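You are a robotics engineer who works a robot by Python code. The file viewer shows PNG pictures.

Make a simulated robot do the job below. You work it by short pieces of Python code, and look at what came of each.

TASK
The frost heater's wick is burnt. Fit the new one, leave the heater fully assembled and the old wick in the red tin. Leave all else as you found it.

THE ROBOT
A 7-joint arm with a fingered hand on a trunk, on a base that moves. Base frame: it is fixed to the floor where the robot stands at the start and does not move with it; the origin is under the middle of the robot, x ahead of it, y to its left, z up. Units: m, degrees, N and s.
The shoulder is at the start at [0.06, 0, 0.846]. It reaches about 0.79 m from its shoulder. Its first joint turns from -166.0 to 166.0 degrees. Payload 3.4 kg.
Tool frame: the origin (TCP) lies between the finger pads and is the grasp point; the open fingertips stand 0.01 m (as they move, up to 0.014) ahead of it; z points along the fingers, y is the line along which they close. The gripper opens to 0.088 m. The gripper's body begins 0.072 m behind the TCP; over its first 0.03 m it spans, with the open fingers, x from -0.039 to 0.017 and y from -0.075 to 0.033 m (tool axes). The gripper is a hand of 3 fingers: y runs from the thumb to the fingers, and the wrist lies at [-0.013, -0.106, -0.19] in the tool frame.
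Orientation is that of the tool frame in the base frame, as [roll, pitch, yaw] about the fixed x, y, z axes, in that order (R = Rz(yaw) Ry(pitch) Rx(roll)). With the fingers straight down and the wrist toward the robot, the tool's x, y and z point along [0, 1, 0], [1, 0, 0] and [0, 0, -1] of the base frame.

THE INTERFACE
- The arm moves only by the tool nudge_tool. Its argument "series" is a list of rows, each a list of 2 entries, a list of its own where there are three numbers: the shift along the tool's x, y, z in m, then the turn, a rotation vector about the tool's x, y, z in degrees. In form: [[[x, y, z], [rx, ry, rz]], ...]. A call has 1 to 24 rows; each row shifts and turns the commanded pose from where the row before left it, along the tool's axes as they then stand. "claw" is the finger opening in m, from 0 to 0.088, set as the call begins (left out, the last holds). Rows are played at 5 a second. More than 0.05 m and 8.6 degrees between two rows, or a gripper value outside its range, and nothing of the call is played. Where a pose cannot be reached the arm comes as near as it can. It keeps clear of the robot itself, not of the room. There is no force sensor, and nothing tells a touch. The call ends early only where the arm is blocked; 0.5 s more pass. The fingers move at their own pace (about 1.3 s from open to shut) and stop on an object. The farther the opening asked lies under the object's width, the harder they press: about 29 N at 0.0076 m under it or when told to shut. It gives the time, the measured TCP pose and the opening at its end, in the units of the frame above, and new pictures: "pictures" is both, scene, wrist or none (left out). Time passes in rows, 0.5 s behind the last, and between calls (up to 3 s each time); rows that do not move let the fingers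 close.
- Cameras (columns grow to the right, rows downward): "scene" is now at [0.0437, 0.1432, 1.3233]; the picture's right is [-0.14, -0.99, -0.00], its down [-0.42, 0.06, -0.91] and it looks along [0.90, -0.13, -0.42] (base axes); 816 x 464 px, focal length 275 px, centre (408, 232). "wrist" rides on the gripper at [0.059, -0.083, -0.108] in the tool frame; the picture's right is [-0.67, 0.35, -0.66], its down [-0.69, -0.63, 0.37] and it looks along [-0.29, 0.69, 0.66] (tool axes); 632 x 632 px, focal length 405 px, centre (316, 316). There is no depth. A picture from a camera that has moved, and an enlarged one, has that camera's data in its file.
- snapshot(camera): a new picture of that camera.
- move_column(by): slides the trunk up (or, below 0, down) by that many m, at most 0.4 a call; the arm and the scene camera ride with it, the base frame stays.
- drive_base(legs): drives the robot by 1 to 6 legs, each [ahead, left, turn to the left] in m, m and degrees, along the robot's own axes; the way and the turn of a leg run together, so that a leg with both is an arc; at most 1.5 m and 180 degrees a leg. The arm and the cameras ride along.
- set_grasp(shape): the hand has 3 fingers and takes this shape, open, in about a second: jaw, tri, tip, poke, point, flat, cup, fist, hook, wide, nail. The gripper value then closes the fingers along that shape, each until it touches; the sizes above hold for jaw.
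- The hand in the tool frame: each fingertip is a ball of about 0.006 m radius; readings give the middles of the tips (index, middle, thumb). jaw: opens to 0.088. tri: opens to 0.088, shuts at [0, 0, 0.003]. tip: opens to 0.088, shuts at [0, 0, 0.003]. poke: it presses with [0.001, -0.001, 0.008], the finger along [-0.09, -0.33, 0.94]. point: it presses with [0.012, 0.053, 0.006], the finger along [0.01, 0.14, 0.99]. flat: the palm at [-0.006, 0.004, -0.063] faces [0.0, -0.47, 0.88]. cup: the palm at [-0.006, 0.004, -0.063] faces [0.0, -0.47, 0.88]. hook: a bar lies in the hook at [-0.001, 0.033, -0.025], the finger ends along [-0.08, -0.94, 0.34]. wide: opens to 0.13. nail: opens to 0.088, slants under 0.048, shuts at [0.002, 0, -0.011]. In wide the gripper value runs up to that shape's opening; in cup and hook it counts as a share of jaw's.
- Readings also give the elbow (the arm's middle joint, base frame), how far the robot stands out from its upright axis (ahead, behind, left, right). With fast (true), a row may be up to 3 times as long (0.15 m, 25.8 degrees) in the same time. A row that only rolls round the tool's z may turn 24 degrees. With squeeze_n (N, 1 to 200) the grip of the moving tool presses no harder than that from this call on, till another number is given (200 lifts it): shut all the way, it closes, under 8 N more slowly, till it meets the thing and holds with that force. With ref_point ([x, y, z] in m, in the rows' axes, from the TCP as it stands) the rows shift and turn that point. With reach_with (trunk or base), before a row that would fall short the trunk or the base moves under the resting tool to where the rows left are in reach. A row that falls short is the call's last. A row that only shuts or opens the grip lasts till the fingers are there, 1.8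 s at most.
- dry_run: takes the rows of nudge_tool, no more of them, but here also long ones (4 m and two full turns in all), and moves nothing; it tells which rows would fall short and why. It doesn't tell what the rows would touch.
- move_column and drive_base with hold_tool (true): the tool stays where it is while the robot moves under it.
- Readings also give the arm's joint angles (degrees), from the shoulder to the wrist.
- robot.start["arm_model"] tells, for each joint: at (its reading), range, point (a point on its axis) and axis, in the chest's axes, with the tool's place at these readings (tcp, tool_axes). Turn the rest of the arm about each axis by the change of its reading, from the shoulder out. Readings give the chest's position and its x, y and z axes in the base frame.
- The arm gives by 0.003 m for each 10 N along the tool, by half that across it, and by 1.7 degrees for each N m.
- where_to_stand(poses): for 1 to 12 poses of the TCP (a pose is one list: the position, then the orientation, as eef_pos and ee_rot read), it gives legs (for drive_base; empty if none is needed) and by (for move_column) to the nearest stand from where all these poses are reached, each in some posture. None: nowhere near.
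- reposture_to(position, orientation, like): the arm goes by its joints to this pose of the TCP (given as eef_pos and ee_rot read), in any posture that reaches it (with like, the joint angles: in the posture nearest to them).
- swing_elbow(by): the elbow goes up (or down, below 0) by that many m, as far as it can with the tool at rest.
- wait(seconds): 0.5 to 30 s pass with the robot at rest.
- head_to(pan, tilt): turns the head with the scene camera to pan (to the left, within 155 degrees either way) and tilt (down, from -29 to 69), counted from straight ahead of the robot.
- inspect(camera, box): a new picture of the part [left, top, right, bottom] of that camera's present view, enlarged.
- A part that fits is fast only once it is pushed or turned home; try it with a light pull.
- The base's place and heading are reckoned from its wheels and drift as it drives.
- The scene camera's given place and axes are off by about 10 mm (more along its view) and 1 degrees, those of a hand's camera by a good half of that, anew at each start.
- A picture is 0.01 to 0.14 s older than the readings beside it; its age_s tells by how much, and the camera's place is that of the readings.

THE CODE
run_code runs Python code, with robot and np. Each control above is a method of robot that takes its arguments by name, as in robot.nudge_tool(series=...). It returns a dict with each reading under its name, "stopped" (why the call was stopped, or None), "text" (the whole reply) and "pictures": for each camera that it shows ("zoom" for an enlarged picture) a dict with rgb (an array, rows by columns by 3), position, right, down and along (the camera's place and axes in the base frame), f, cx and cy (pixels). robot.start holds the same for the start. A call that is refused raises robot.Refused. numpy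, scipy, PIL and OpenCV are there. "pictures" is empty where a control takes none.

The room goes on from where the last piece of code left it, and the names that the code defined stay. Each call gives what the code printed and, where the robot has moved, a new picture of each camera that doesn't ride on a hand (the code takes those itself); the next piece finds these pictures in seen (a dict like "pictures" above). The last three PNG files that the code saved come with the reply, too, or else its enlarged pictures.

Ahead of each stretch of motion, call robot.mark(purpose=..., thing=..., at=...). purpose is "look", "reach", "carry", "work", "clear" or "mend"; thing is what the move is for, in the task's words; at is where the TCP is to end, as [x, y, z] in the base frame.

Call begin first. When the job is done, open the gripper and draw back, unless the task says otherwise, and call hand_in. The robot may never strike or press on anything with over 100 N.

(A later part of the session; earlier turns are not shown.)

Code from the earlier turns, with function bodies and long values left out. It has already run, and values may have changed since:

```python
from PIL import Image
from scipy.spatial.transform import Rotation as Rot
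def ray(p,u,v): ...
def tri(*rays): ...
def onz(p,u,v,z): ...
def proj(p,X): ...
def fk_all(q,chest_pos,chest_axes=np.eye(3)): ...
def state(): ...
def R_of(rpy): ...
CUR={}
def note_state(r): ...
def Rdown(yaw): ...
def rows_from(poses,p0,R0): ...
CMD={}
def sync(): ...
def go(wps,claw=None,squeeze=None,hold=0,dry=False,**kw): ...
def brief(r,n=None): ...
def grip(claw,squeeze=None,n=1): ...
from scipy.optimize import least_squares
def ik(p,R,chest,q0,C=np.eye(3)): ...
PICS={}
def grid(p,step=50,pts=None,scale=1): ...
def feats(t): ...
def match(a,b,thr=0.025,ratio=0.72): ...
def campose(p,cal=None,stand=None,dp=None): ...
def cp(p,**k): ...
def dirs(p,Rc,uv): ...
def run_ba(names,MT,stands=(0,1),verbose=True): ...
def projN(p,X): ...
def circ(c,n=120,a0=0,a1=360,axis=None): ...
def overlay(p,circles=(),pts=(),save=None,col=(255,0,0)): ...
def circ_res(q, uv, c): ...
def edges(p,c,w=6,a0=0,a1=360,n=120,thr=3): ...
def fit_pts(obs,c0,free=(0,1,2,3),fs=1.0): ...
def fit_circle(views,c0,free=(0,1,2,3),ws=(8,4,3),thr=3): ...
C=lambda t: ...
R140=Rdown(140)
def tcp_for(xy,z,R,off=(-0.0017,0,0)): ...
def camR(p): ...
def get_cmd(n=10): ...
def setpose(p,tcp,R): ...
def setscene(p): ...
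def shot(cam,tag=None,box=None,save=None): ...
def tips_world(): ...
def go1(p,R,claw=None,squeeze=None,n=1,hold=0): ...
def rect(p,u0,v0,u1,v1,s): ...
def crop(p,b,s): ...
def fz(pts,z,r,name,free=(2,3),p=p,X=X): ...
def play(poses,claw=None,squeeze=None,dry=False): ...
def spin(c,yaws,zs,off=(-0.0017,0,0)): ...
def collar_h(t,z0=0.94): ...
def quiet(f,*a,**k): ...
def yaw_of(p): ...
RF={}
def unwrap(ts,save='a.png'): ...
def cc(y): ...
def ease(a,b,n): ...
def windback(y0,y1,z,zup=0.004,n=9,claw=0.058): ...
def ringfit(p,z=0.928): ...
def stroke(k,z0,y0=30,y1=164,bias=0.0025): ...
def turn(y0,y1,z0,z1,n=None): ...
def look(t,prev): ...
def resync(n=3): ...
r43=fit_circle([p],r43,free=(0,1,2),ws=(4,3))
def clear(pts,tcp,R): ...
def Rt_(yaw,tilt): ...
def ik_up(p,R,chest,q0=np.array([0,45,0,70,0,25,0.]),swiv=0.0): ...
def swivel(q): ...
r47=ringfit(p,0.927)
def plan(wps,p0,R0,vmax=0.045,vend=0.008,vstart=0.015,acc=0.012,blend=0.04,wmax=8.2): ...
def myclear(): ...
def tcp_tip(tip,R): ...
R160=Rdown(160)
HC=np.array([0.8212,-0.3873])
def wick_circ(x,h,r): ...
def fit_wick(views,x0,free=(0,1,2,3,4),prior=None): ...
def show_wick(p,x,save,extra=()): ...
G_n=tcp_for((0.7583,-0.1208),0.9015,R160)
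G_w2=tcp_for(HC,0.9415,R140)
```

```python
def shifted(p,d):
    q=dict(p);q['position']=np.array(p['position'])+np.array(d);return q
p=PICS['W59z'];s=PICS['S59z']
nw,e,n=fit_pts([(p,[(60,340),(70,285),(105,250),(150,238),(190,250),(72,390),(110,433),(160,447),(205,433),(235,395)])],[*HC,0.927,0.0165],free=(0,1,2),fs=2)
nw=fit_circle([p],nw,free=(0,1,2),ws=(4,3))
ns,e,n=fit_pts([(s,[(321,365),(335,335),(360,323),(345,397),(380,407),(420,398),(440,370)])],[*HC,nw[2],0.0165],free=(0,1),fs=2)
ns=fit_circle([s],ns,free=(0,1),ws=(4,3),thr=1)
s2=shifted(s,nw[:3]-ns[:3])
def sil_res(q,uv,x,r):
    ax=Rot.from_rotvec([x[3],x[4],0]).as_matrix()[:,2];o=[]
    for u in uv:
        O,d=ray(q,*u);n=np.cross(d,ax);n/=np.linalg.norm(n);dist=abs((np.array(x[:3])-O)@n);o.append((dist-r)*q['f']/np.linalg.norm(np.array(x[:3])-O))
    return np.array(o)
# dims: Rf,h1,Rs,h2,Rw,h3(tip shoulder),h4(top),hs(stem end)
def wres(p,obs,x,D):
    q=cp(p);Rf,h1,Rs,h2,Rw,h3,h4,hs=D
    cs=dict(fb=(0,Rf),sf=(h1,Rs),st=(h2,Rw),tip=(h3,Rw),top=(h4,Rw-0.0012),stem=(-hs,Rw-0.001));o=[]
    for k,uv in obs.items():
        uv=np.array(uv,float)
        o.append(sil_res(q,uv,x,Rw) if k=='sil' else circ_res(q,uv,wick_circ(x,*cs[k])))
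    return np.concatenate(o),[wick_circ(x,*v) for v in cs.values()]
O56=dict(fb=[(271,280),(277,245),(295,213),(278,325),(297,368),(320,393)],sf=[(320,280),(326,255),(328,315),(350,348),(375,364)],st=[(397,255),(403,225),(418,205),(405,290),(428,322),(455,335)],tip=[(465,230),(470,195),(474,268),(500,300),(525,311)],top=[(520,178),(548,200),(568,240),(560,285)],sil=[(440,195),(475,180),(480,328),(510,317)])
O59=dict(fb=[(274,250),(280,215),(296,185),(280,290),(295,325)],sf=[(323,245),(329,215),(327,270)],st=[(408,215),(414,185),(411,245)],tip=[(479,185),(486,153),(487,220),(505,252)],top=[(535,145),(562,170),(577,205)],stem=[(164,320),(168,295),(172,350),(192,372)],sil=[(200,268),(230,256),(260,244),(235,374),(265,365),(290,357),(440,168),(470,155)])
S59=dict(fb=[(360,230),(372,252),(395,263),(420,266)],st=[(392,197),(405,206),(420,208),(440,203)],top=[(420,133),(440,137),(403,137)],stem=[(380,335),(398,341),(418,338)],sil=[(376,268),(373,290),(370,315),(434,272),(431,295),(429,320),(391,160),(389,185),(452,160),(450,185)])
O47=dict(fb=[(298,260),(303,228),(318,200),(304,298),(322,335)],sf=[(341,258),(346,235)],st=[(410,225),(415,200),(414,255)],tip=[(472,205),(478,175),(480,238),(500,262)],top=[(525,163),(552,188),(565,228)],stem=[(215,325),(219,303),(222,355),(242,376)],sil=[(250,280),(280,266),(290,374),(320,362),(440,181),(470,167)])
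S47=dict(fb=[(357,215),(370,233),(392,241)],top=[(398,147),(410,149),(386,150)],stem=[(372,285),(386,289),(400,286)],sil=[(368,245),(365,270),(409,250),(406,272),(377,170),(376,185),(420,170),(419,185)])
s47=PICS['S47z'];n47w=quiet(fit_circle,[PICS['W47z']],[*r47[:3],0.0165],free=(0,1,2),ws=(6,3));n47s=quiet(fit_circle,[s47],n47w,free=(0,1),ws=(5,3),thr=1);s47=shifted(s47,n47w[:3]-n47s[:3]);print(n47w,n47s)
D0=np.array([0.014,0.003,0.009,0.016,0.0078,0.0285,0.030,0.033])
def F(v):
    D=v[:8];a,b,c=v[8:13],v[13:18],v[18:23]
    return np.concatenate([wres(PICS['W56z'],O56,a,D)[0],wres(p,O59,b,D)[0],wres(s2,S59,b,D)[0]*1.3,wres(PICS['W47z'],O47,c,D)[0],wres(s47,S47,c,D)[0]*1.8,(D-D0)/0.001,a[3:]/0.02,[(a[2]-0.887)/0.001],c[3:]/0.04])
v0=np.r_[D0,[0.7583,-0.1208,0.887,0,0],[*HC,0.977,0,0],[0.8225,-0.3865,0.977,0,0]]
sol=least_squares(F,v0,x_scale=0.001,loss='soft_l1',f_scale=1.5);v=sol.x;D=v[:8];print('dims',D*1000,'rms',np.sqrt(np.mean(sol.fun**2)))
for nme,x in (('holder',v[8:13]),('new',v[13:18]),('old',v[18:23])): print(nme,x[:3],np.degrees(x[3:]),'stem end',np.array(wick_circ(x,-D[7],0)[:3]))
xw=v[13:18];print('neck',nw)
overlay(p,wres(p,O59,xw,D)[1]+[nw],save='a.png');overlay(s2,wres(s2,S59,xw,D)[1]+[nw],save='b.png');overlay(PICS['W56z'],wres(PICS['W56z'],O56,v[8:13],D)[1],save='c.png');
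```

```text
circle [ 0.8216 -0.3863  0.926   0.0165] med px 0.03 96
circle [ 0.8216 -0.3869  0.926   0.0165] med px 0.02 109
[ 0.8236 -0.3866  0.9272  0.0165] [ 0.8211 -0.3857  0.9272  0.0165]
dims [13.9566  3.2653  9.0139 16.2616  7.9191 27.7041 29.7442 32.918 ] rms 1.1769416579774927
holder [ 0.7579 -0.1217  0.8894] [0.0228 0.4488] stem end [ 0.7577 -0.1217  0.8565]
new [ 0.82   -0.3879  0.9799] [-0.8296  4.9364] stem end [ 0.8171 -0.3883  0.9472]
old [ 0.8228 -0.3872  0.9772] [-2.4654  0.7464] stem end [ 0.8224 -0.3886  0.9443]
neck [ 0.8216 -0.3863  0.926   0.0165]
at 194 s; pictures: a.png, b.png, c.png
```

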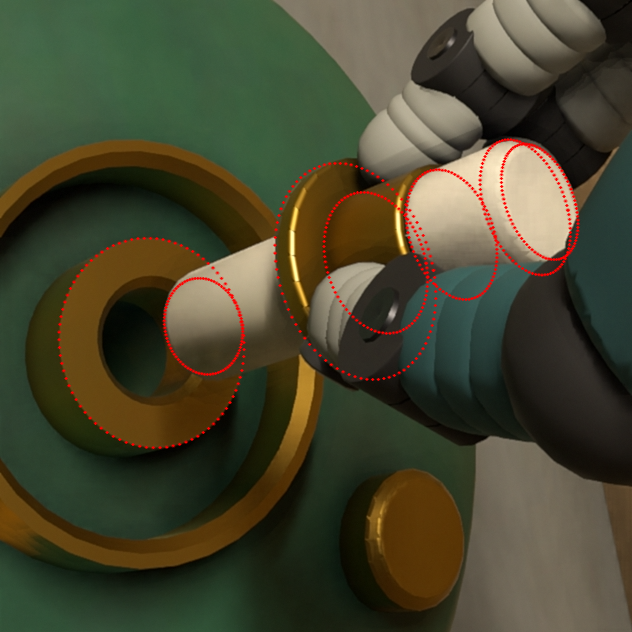

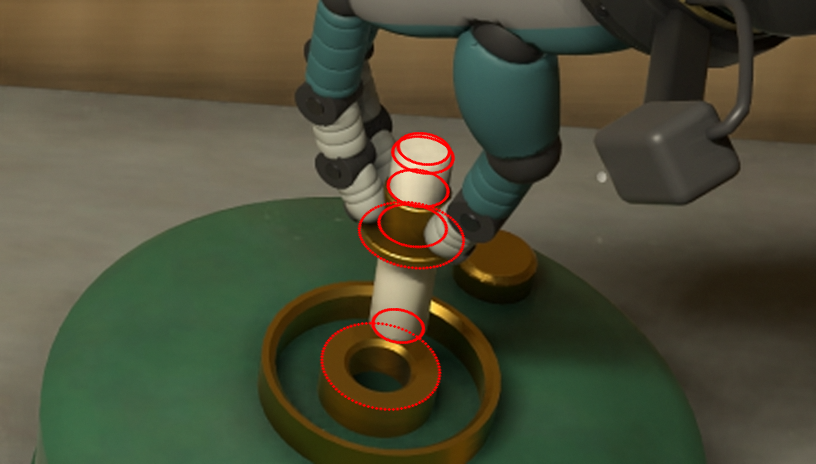

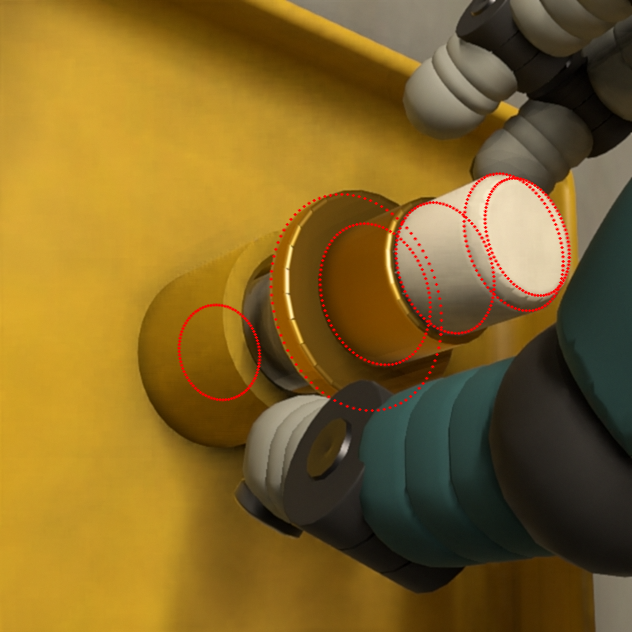

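```python
Rw=Rot.from_rotvec([xw[3],xw[4],0]).as_matrix()
R_ins=Rw.T@CMD['R']
off_w=CMD['R'].T@(xw[:3]-CMD['p'])     # flange underside in tool frame
def tcp_wick(xy,zfl): return np.array([xy[0],xy[1],zfl])-R_ins@off_w
NK=np.array([0.8215,-0.3866])
print(off_w,tcp_wick(NK,0.927))
go([(tcp_wick(NK,0.927+0.033+0.004),R_ins)],vstart=0.008,vend=0.006,acc=0.004)
p=shot('wrist','W60z',box=[170,300,390,520]);s=shot('scene','S60z',box=[445,240,493,282])
xw2=np.r_[CMD['p']+CMD['R']@off_w,0,0]
nw2=fit_circle([p],[*NK,0.9265,0.0165],free=(0,1,2),ws=(10,5,3))
overlay(p,wres(p,O59,xw2,D)[1]+[nw2],save='a.png');Image.fromarray(s['rgb']).save('b.png');print(xw2)
```

```text
[-0.0011 -0.0012  0.0116] [ 0.8204 -0.3851  0.9385]
rows 4 t=195.2 pos [ 0.8216 -0.3864  0.9768] rot [176.2, 3.2, 140.0] err mm [ 1.2 -1.3  1.3] deg [0.02 0.04 0.11] open 0.0136 q [22.1, 51.5, 34.2, 70.1, 8.7, 36.9, -63.0] elbow [0.4532, -0.5285, 1.2573] chest [0.1805, -0.4594, 1.1154]
circle [ 0.8211 -0.3856  0.9251  0.0165] med px 0.06 100
[ 0.8215 -0.3866  0.964   0.      0.    ]
at 195 s; pictures: scene, a.png, b.png
```

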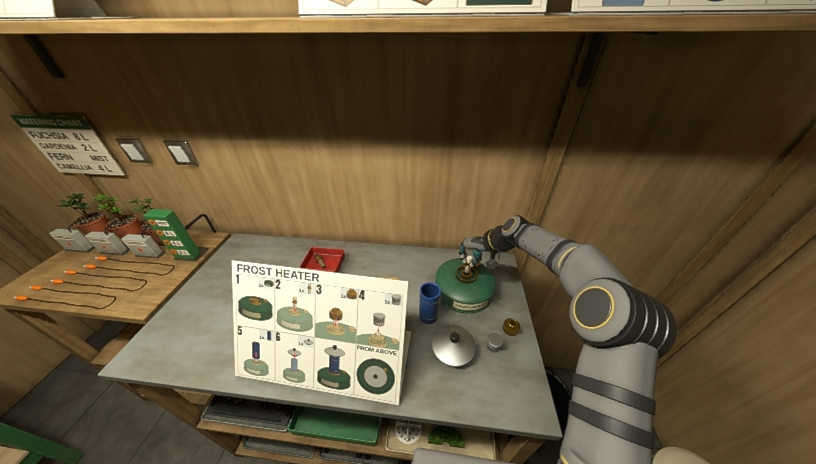

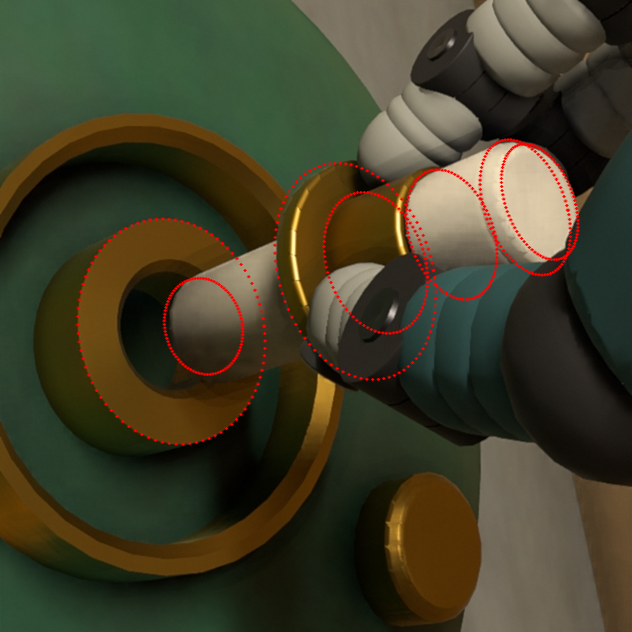

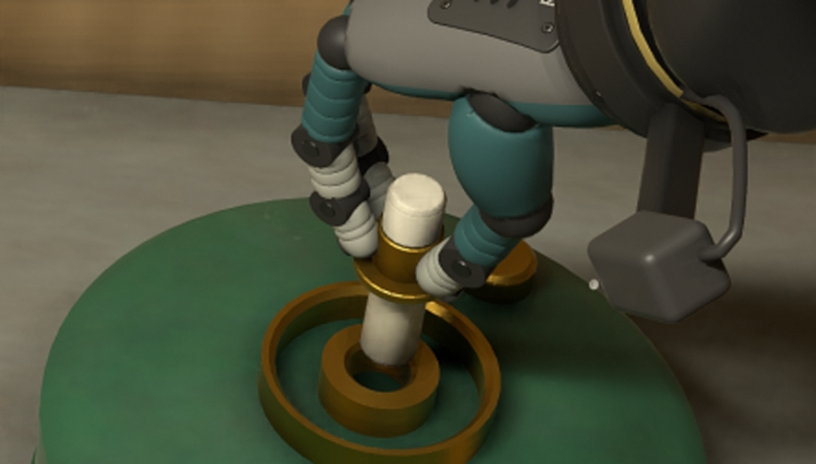

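```python
ns2=quiet(fit_circle,[s],nw2,free=(0,1),ws=(14,6,3),thr=1);ns2b,e,n=fit_pts([(s,[(321,365),(335,335),(345,397),(380,407),(420,398),(440,370)])],nw2,free=(0,1),fs=2);print(ns2,ns2b)
s2=shifted(s,nw2[:3]-ns2b[:3])
O60=dict(fb=[(276,252),(282,217),(298,187),(282,292),(297,327)],sf=[(324,247),(330,217)],st=[(408,216),(414,186),(411,246)],tip=[(479,186),(486,154),(487,221),(505,253)],top=[(535,146),(561,170),(576,205)],stem=[(169,322),(173,297),(177,353),(197,375)],sil=[(205,271),(235,259),(265,246),(265,368),(290,360),(440,169),(470,156)])
S60=dict(fb=[(356,268),(368,290),(390,301),(412,303)],st=[(385,236),(398,246),(412,248),(432,242)],top=[(414,173),(433,177),(397,177)],stem=[(371,360),(388,366),(407,363)],sil=[(366,305),(363,330),(425,312),(421,340),(385,200),(383,222),(446,200),(443,225)])
sol=least_squares(lambda x:np.r_[wres(p,O60,x,D)[0],wres(s2,S60,x,D)[0]*1.3],xw2,x_scale=0.001,loss='soft_l1',f_scale=1.5);x60=sol.x
se=np.array(wick_circ(x60,-D[7],0)[:3]);print(x60[:3],np.degrees(x60[3:]),'stem end',se,'rel neck mm',(se-nw2[:3])*1000,np.sqrt(np.mean(sol.fun**2)))
overlay(s2,wres(s2,S60,x60,D)[1]+[nw2],save='b.png');
```

```text
[ 0.8224 -0.387   0.9251  0.0165] [ 0.8227 -0.3867  0.9251  0.0165]
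[ 0.8213 -0.3871  0.9645] [-0.2845 -0.8791] stem end [ 0.8218 -0.3873  0.9316] rel neck mm [ 0.6613 -1.7198  6.4885] 1.4403290061266123
at 195 s; pictures: b.png
```

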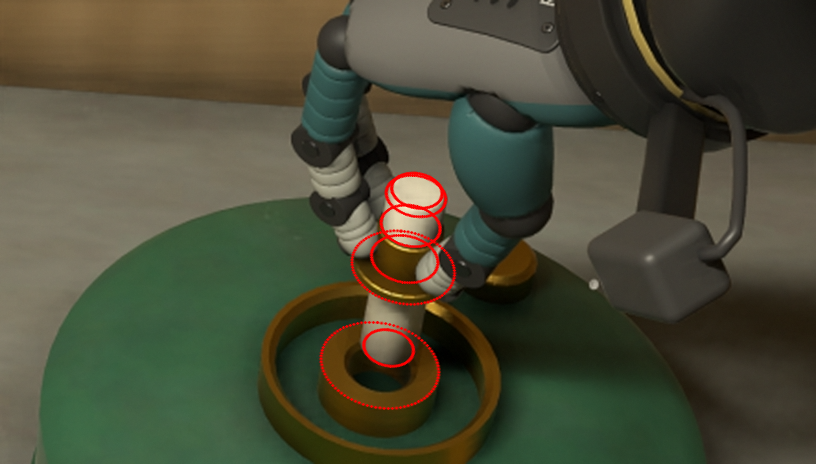

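```python
P0=CMD['p']+[-0.0004,0.0014,0]
play([(P0+[0,0,-dz],R_ins) for dz in (0.002,0.005,0.008,0.011,0.015,0.020)])
shot('wrist','W61z',box=[170,300,390,520],save='a.png');shot('scene','S61z',box=[445,240,493,282],save='b.png');
```

```text
rows 6 t=196.9 pos [ 0.819  -0.3848  0.954 ] rot [176.3, 3.2, 140.0] err mm [-1.  -1.1 -1.5] deg [-0.06  0.11  0.1 ] open 0.0116 q [22.0, 53.7, 34.2, 71.0, 8.5, 34.3, -64.1] elbow [0.4563, -0.5287, 1.248] chest [0.1803, -0.4596, 1.1154]
[[0.0051, 0.0069, 0.0017], [-0.0096, 0.0121, 0.0031], [0.0005, -0.0129, 0.0022]]
at 197 s; pictures: scene, a.png, b.png
```

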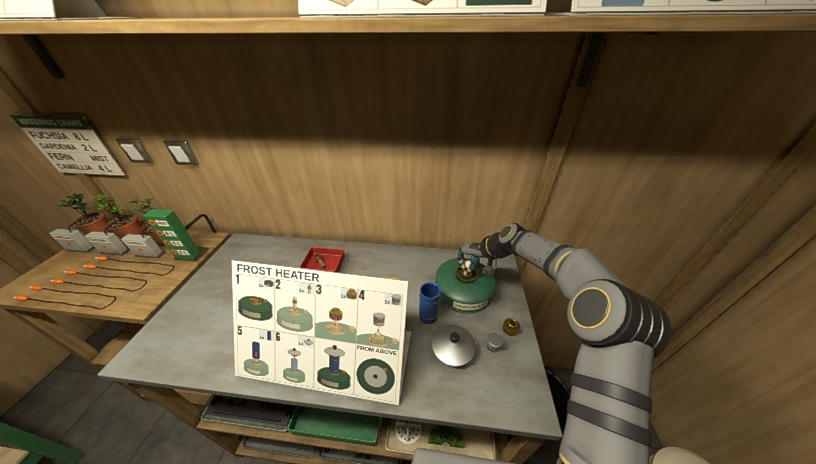

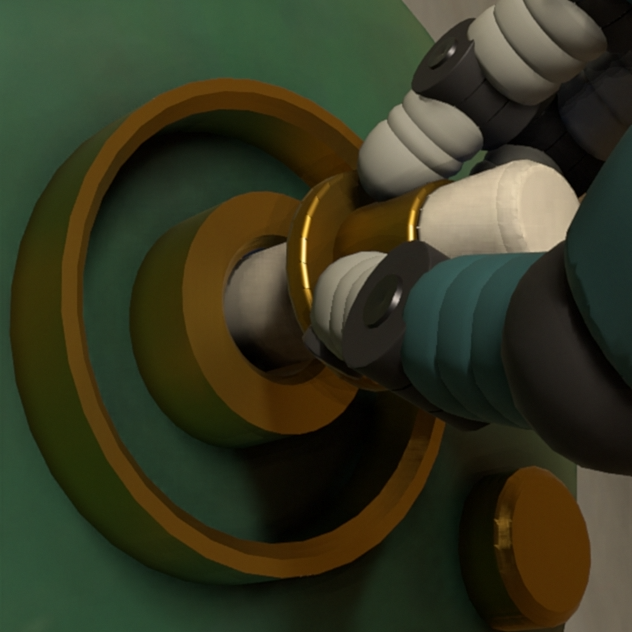

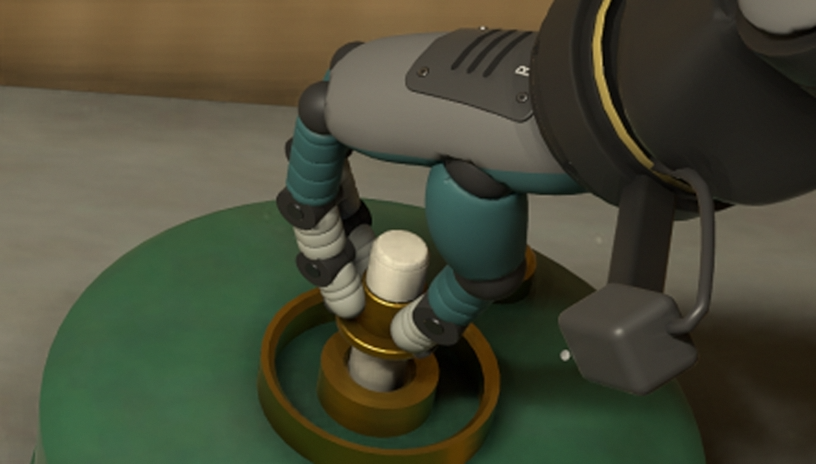

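```python
P0=CMD['p']+[-0.0005,0.0007,0]
robot.mark(purpose='work', thing='new wick (press home)', at=(P0+[0,0,-0.0205]).tolist())
play([(P0+[0,0,-dz],R_ins) for dz in (0.004,0.009,0.014,0.0175,0.0205)])
shot('wrist','W62z',box=[170,290,390,510],save='a.png');shot('scene','S62z',box=[445,240,493,282],save='b.png');
```

```text
rows 5 t=198.4 pos [ 0.8169 -0.3835  0.938 ] rot [176.2, 3.3, 139.9] err mm [-2.6 -0.5  3. ] deg [-0.04 -0.03  0.01] open 0.0095 q [21.9, 55.4, 34.2, 71.4, 8.3, 32.4, -65.1] elbow [0.4603, -0.531, 1.2397] chest [0.1801, -0.4593, 1.114]
[[0.0049, 0.0071, 0.0017], [-0.0097, 0.0111, 0.002], [0.0005, -0.0129, 0.0022]]
at 198 s; pictures: scene, a.png, b.png
```

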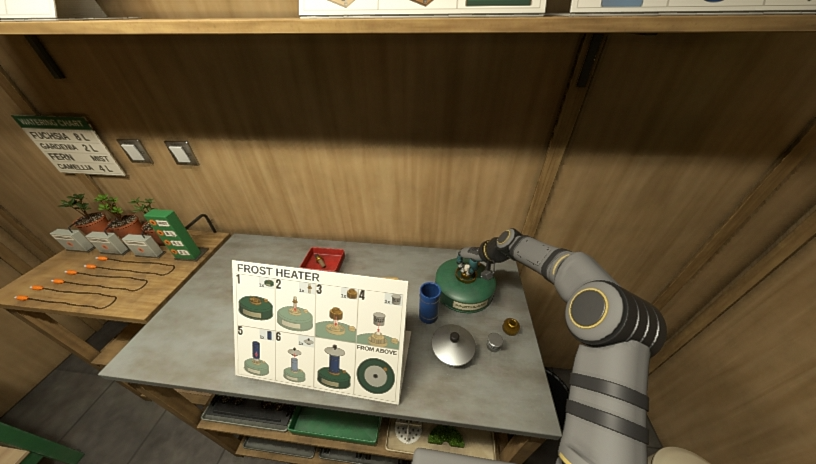

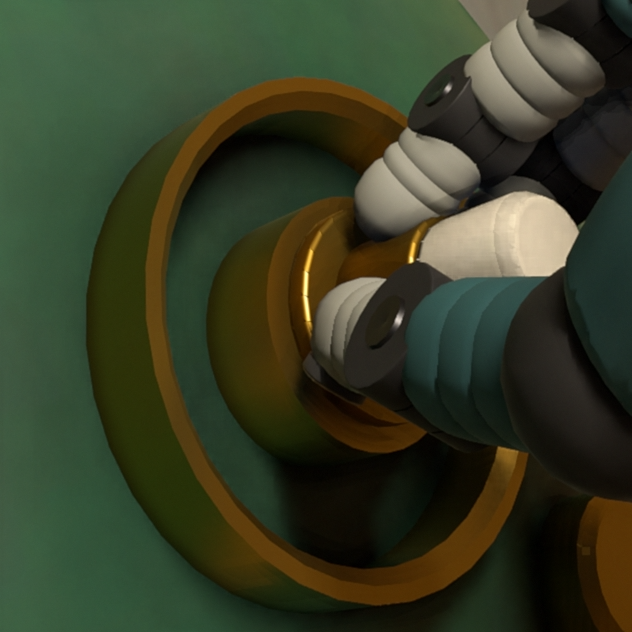

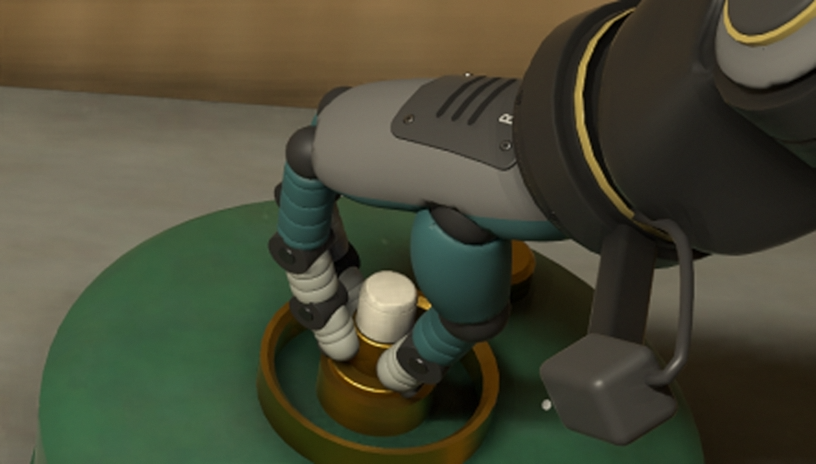

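```python
robot.mark(purpose='clear', thing='new wick', at=[0.82,-0.386,0.975])
go1(CMD['p']+[0,0,0.002],R_ins,claw=0.045,hold=3)
go([(tcp_for(HC,0.974,R140),R140)],vstart=0.012,vend=0.012,claw=0.06)
resync()
p=shot('wrist','W63z',box=[150,310,370,530]);n63=ringfit(p,0.927);print(n63)
xs=np.r_[n63[:3],0,0];overlay(p,wres(p,O59,xs,D)[1][:5]+[n63,[*n63[:3],0.0165]],save='a.png')
p=PICS['W43z'];overlay(p,wres(p,O59,np.r_[r43[:3],0,0],D)[1][:5]+[r43,[*r43[:3],0.0165]],save='b.png')
shot('scene','S63z',box=[437,238,507,298],save='c.png');
```

```text
rows 4 t=199.8 pos [ 0.8186 -0.3846  0.9368] rot [176.2, 3.2, 140.0] err mm [-0.9 -1.6 -0.2] deg [0.02 0.04 0.11] open 0.0442 q [22.1, 55.5, 34.3, 71.4, 8.4, 32.3, -65.3] elbow [0.462, -0.5327, 1.2392] chest [0.1818, -0.4581, 1.1152]
[[0.0046, 0.0276, 0.0038], [-0.0094, 0.0289, 0.0031], [0.0007, -0.0294, 0.0025]]
rows 4 t=201.1 pos [ 0.8196 -0.3856  0.9736] rot [179.8, 0.0, 140.1] err mm [-0.3  0.6 -0.4] deg [ 0.15 -0.13  0.1 ] open 0.0629 q [18.4, 53.9, 31.1, 63.3, 7.1, 44.0, -58.8] elbow [0.4641, -0.5189, 1.2462] chest [0.1818, -0.4581, 1.1152]
drift mm [-0.2 -0.  -0.5] [ 0.02 -0.    0.03]
[ 0.8204 -0.3872  0.9267  0.0333]
at 201 s; pictures: scene, a.png, b.png, c.png
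```

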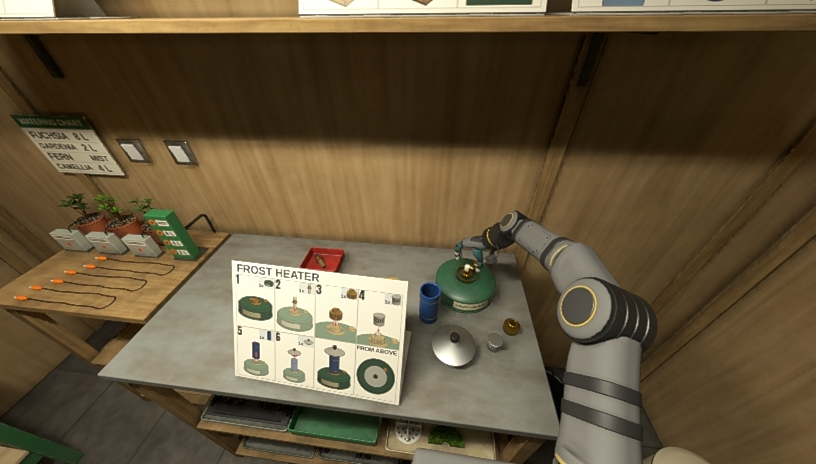

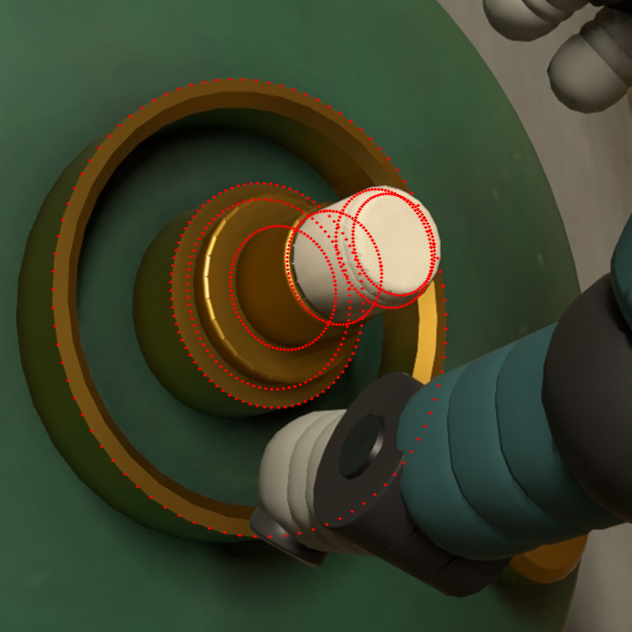

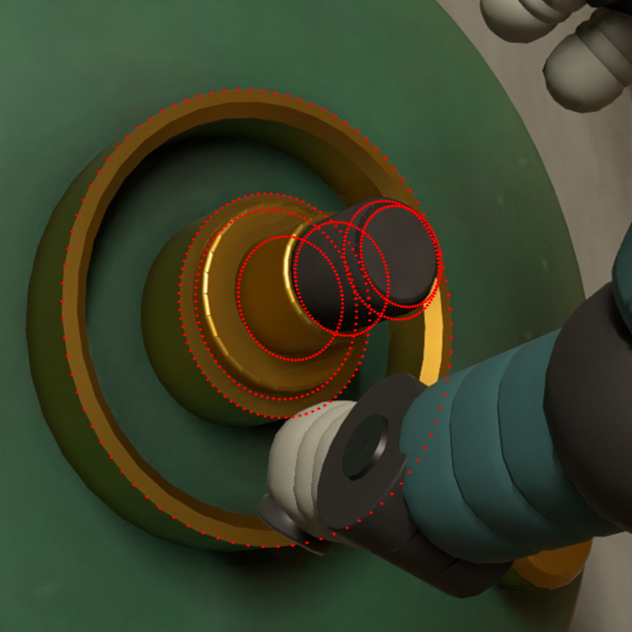

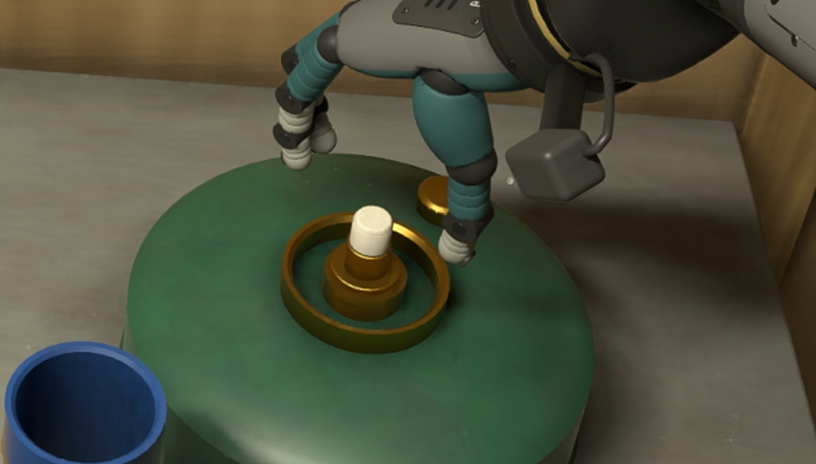

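```python
G_c3=tcp_for((0.6897,-0.5172),0.869,R140)
robot.mark(purpose='reach', thing='collar of the frost heater', at=G_c3.tolist())
go([((0.78,-0.425,0.995),R140),(G_c3+[0,0,0.08],R140),(G_c3+[0,0,0.025],R140)],vend=0.008,blend=0.03,acc=0.008)
p=shot('wrist','W64z',box=[150,300,370,520],save='a.png')
```

```text
rows 11 t=203.8 pos [ 0.6872 -0.5173  0.8953] rot [179.9, 0.0, 139.9] err mm [-1.2 -1.2  1.3] deg [ 0.08 -0.06 -0.1 ] open 0.0629 q [52.6, 46.5, 40.2, 101.4, 15.5, 30.5, -88.1] elbow [0.3817, -0.6126, 1.2749] chest [0.1815, -0.4584, 1.1152]
at 204 s; pictures: scene, a.png
```

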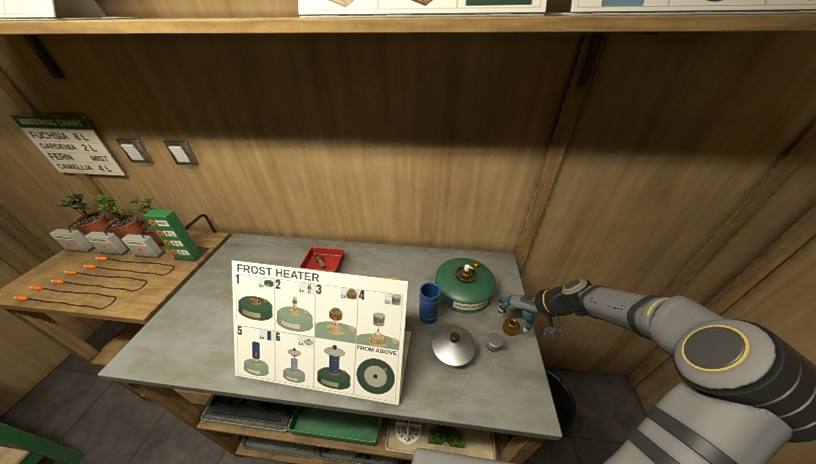

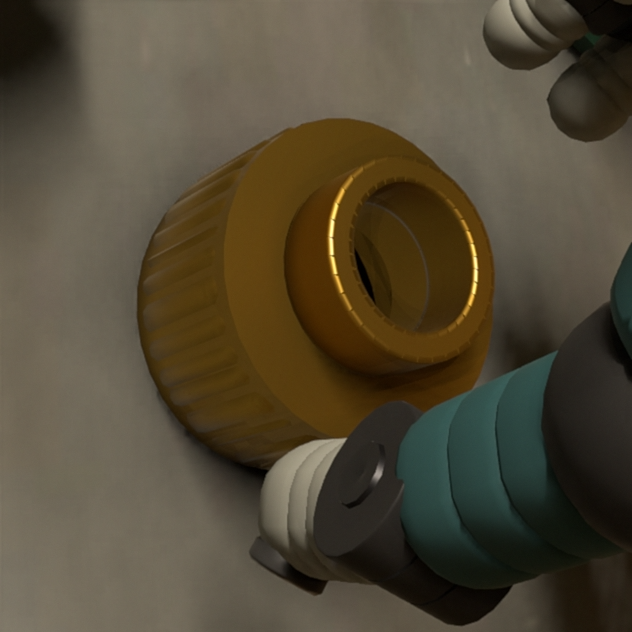

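```python
p=PICS['W64z']
c64=fz([(223,260),(232,195),(265,145),(330,118),(390,130),(235,325),(270,385),(320,432),(490,330),(470,385)],0.873,0.022,'shoulder',free=(0,1,2),p=p,X=(0.69,-0.517))
c64=fit_circle([p],c64,free=(0,1,2),ws=(3,2),thr=0.7)
G_c3=tcp_for(c64[:2],c64[2]-0.0045,R140)
go([(G_c3,R140)],vstart=0.01,vend=0.005,acc=0.005)
grip(0.0,squeeze=24,n=1)
shot('wrist','W65w',box=[455,85,585,215],save='a.png');p=shot('wrist','W65z',box=[170,290,390,510],save='b.png')
```

```text
shoulder [ 0.6886 -0.5158  0.872   0.022 ] 0.91
circle [ 0.6884 -0.5162  0.8725  0.022 ] med px 0.18 84
rows 4 t=205.1 pos [ 0.6881 -0.5145  0.8675] rot [179.9, -0.1, 140.0] err mm [ 1.   0.6 -0.5] deg [ 0.14  0.01 -0.  ] open 0.0629 q [51.9, 50.6, 39.3, 100.8, 14.6, 27.7, -89.7] elbow [0.3937, -0.6174, 1.2595] chest [0.1815, -0.4585, 1.1152]
rows 1 t=207.1 pos [ 0.6883 -0.5146  0.8672] rot [179.9, -0.1, 140.0] err mm [ 1.2  0.5 -0.8] deg [ 0.14  0.01 -0.  ] open 0.0317 q [51.9, 50.6, 39.3, 100.8, 14.6, 27.6, -89.7] elbow [0.3937, -0.6174, 1.2595] chest [0.1816, -0.4585, 1.1152]
[[0.0055, 0.0211, 0.0029], [-0.0081, 0.0213, 0.003], [-0.0013, -0.0269, 0.0022]]
at 207 s; pictures: scene, a.png, b.png
```

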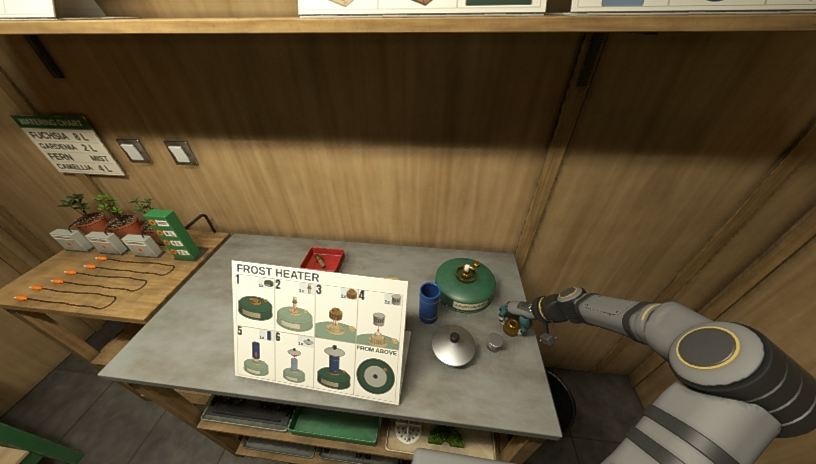

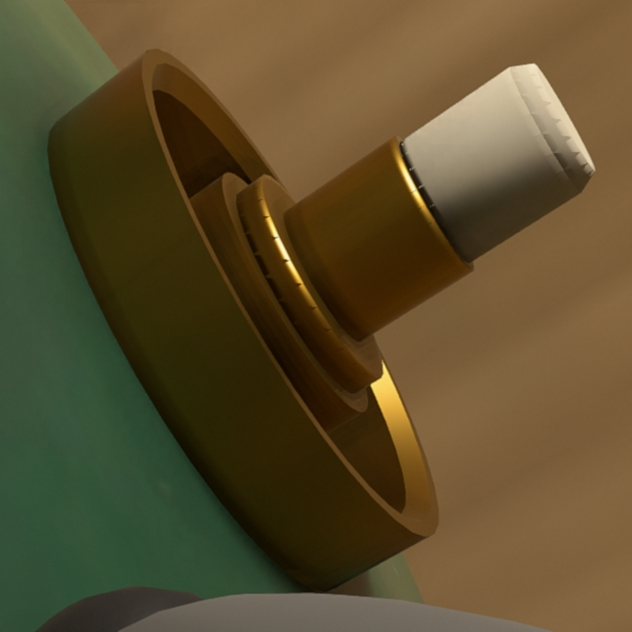

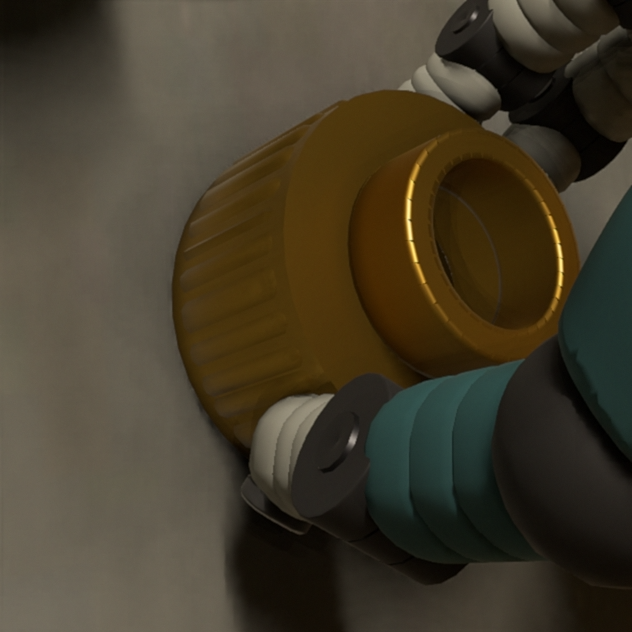

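```python
HC=np.array([0.8208,-0.3873])
R162=Rdown(162)
robot.mark(purpose='carry', thing='collar of the frost heater', at=tcp_for(HC,0.940,R162).tolist())
Ph=tcp_for(HC,0.984,R162,off=(-0.0015,-0.002,0))
w=[(G_c3+[0,0,0.09],R140),(Ph+[-0.04,-0.04,0.02],Rdown(155)),(Ph+[0,0,0.016],R162),(Ph,R162)]
go(w,dry=True)
go(w,vstart=0.008,vend=0.008,blend=0.03,acc=0.008)
print(CUR['r']['fingertips'])
p=shot('wrist','W66z',box=[130,290,390,550],save='a.png');s=shot('scene','S66z',box=[443,238,495,284],save='b.png')
```

```text
11 rows
every row is in reach
fingertips at the last pose, as now bent (base frame): [[0.821, -0.363, 0.981], [0.835, -0.368, 0.981], [0.813, -0.411, 0.982]]
rows 14 t=210.6 pos [ 0.8201 -0.3854  0.9828] rot [-179.9, 0.0, 161.9] err mm [ 0.1 -0.5 -1.2] deg [-0.1   0.03 -0.1 ] open 0.0302 q [15.0, 66.6, 36.3, 38.9, 2.6, 68.1, -75.3] elbow [0.4873, -0.5066, 1.1892] chest [0.182, -0.4581, 1.1152]
[[0.0034, 0.0207, 0.0036], [-0.0096, 0.0198, 0.0029], [0.0018, -0.0275, 0.0032]]
at 211 s; pictures: scene, a.png, b.png
```

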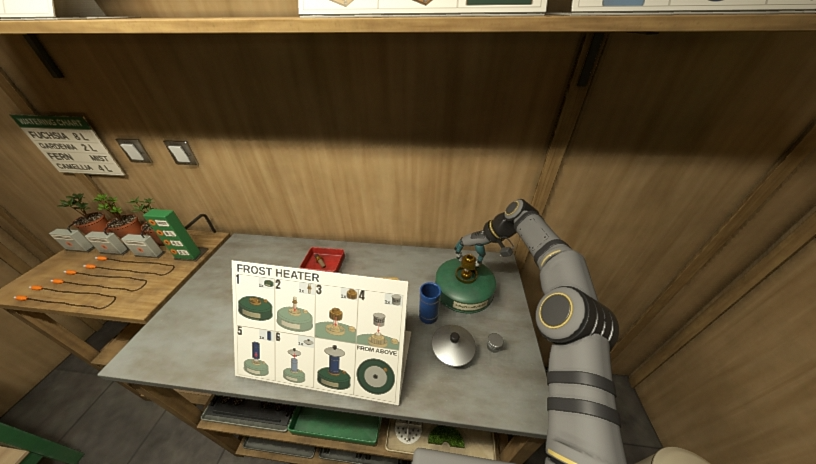

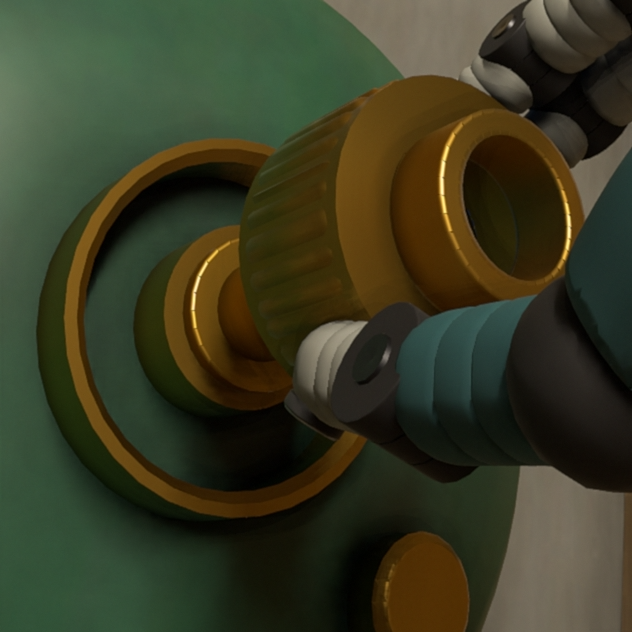

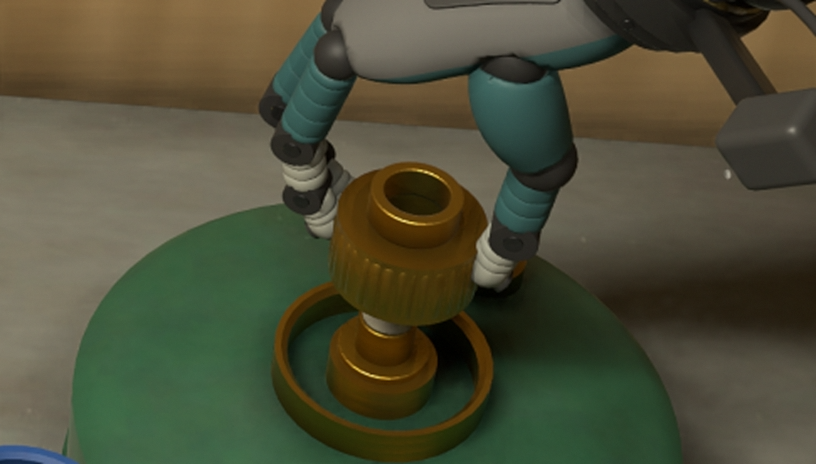

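```python
def fit_rigid(views,model,x0,free=(0,1,2,3,4),label='',prior=None):
    x0=np.array(x0,float);free=list(free);Q=[cp(v[0]) for v in views]
    def f(v):
        x=x0.copy();x[free]=v;o=[]
        for q,(p,obs,wt) in zip(Q,views):
            for k,uv in obs.items():
                if not len(uv): continue
                uv=np.array(uv,float)
                o.append(wt*(sil_res(q,uv,x,model[k]) if k.startswith('sil') else circ_res(q,uv,wick_circ(x,*model[k]))))
        if prior is not None:o.append((x-x0)/np.array(prior))
        return np.concatenate(o)
    s=least_squares(f,x0[free],x_scale=0.001,loss='soft_l1',f_scale=1.0);x=x0.copy();x[free]=s.x
    print(label,x[:3],'tilt deg',np.round(np.degrees(x[3:]),2),'med px',round(float(np.median(abs(s.fun))),2));return x
def snap(p,model,x,arcs,w=3,thr=0.8,n=24):
    q=cp(p);d=np.array(x[:2])-q['position'][:2];az=np.degrees(np.arctan2(-d[1],-d[0]))   # azimuth toward camera
    return {k:edges(p,wick_circ(x,*model[k]),w,az+a0,az+a1,n=n,thr=thr) for k,(a0,a1) in arcs.items()}
def show(p,model,x,save,extra=()): overlay(p,[wick_circ(x,*v) for k,v in model.items() if not k.startswith('sil')]+list(extra),save=save)
MC=dict(sh=(0,0.022),bot=(-0.0235,0.0218),bf=(0,0.0133),bi=(0.010,0.0097),bo=(0.0094,0.0132))
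p=PICS['W66z'];s=PICS['S66z']
r66,e,n=fit_pts([(p,[(64,320),(72,255),(105,190),(160,150),(220,139),(80,410),(125,475),(190,512),(250,516),(320,490)])],[*HC,0.927,0.0333],free=(0,1,2),fs=2);r66=fit_circle([p],r66,free=(0,1,2),ws=(3,2))
r66s,e,n=fit_pts([(s,[(274,350),(285,312),(315,286),(295,400),(340,430),(390,437),(450,425),(493,375),(480,330)])],r66,free=(0,1),fs=2);r66s=fit_circle([(s,60,300)],r66s,free=(0,1),ws=(3,2),thr=1)
s2=shifted(s,r66[:3]-r66s[:3])
OW=dict(sh=[(335,205),(343,145),(370,98),(420,75),(470,85),(345,265),(368,318)],bot=[(238,250),(245,200),(245,305),(270,350),(290,372)],bf=[(391,205),(400,163),(402,255),(435,305)],bi=[(463,185),(475,147),(505,135),(540,155),(566,215),(555,265),(522,281),(485,255)],bo=[(485,110),(530,120),(570,165),(584,220)])
OS=dict(bi=[(384,190),(400,173),(420,169),(451,195),(435,212),(410,212)],bo=[(415,162),(371,190),(462,200)],bot=[(335,283),(360,312),(400,326),(440,321),(465,305)],bf=[(375,230),(395,245),(420,249),(448,241)])
x=fit_rigid([(p,OW,1),(s2,OS,1)],MC,[*HC,0.9885,0,0],label='collar')
x66=fit_rigid([(p,snap(p,MC,x,dict(sh=(-130,10),bot=(-60,15),bf=(-70,40),bi=(-180,180),bo=(-180,-90))),1),(s2,snap(s2,MC,x,dict(bi=(-180,180),bot=(-60,60),bo=(100,260))),1.3)],MC,x,label='collar')
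fit_rigid([(p,snap(p,MC,x,dict(sh=(-130,10),bot=(-60,15),bf=(-70,40),bi=(-180,180),bo=(-180,-90))),1)],MC,x,label='wrist only')
k=PICS['K8b'];xk=np.r_[RF['K8b'][:2],RF['K8b'][2]+0.0175,0,0]
fit_rigid([(k,snap(k,MC,xk,dict(sh=(-130,10),bot=(-60,15),bf=(-70,40),bi=(-180,180),bo=(-180,-90)),w=5),1)],MC,xk,label='ref on thread');print(xk)
print('ring',r66,'cmd',CMD['p'])
show(p,MC,x66,'a.png',[r66]);show(s2,MC,x66,'b.png',[r66])
```

```text
circle [ 0.8208 -0.3873  0.9281  0.0333] med px 0.17 82
circle [ 0.8195 -0.3865  0.9281  0.0333] med px 0.24 120
collar [ 0.8184 -0.3879  0.99  ] tilt deg [1.44 0.54] med px 0.83
collar [ 0.8184 -0.388   0.9902] tilt deg [1.1  0.36] med px 0.83
wrist only [ 0.8186 -0.3877  0.9897] tilt deg [1.31 0.68] med px 0.65
ref on thread [ 0.8225 -0.3863  0.9456] tilt deg [ 0.7  -0.42] med px 1.0
[ 0.8226 -0.3863  0.9454  0.      0.    ]
ring [ 0.8208 -0.3873  0.9281  0.0333] cmd [ 0.82   -0.3849  0.984 ]
at 211 s; pictures: a.png, b.png
```

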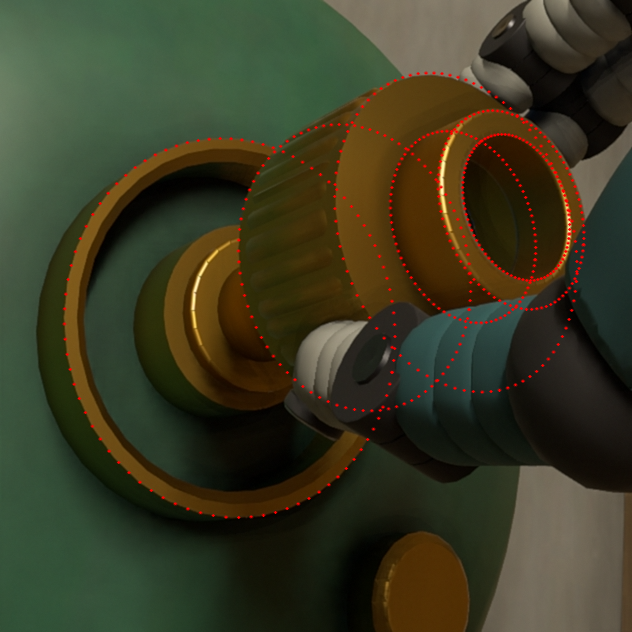

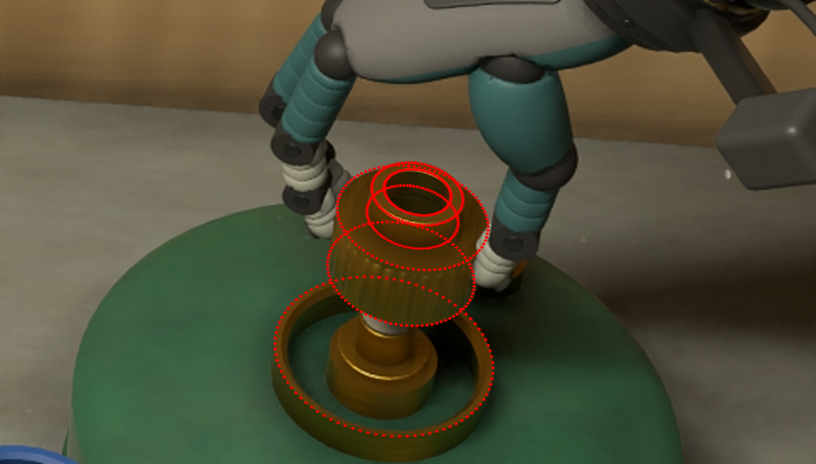

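```python
offc=CMD['R'].T@(np.array([0.8185,-0.3878,0.990])-CMD['p']);print(offc)
CC=np.array([0.8208,-0.3873])
def tcp_c(xy,zsh,R): return np.array([xy[0],xy[1],zsh])-R@offc
play([(tcp_c(CC,z,R162),R162) for z in (0.987,0.980,0.972,0.965,0.960,0.956,0.952,0.949,0.9465,0.9450)])
p=shot('wrist','W67z',box=[170,290,390,510],save='b.png');s=shot('scene','S67z',box=[443,243,495,289],save='c.png')
RF['W67z']=ringfit(p,0.927);print(RF['W67z']);unwrap(['K8b','W67z'])
```

```text
[ 0.0005 -0.0032 -0.006 ]
rows 10 t=213.0 pos [ 0.8225 -0.3851  0.9389] rot [180.0, 0.0, 162.0] err mm [ 0.2 -0.7 -0.1] deg [0. 0. 0.] open 0.0297 q [14.9, 70.8, 35.9, 39.6, 2.5, 64.1, -77.9] elbow [0.4934, -0.5077, 1.1734] chest [0.1819, -0.4579, 1.1152]
[[0.004, 0.0212, 0.0029], [-0.0089, 0.0208, 0.0042], [-0.0007, -0.0277, 0.0017]]
[ 0.8215 -0.3875  0.9275  0.0333]
K8b shoulder above ring mm 17.55
W67z shoulder above ring mm 17.6
at 213 s; pictures: scene, b.png, c.png, a.png
```

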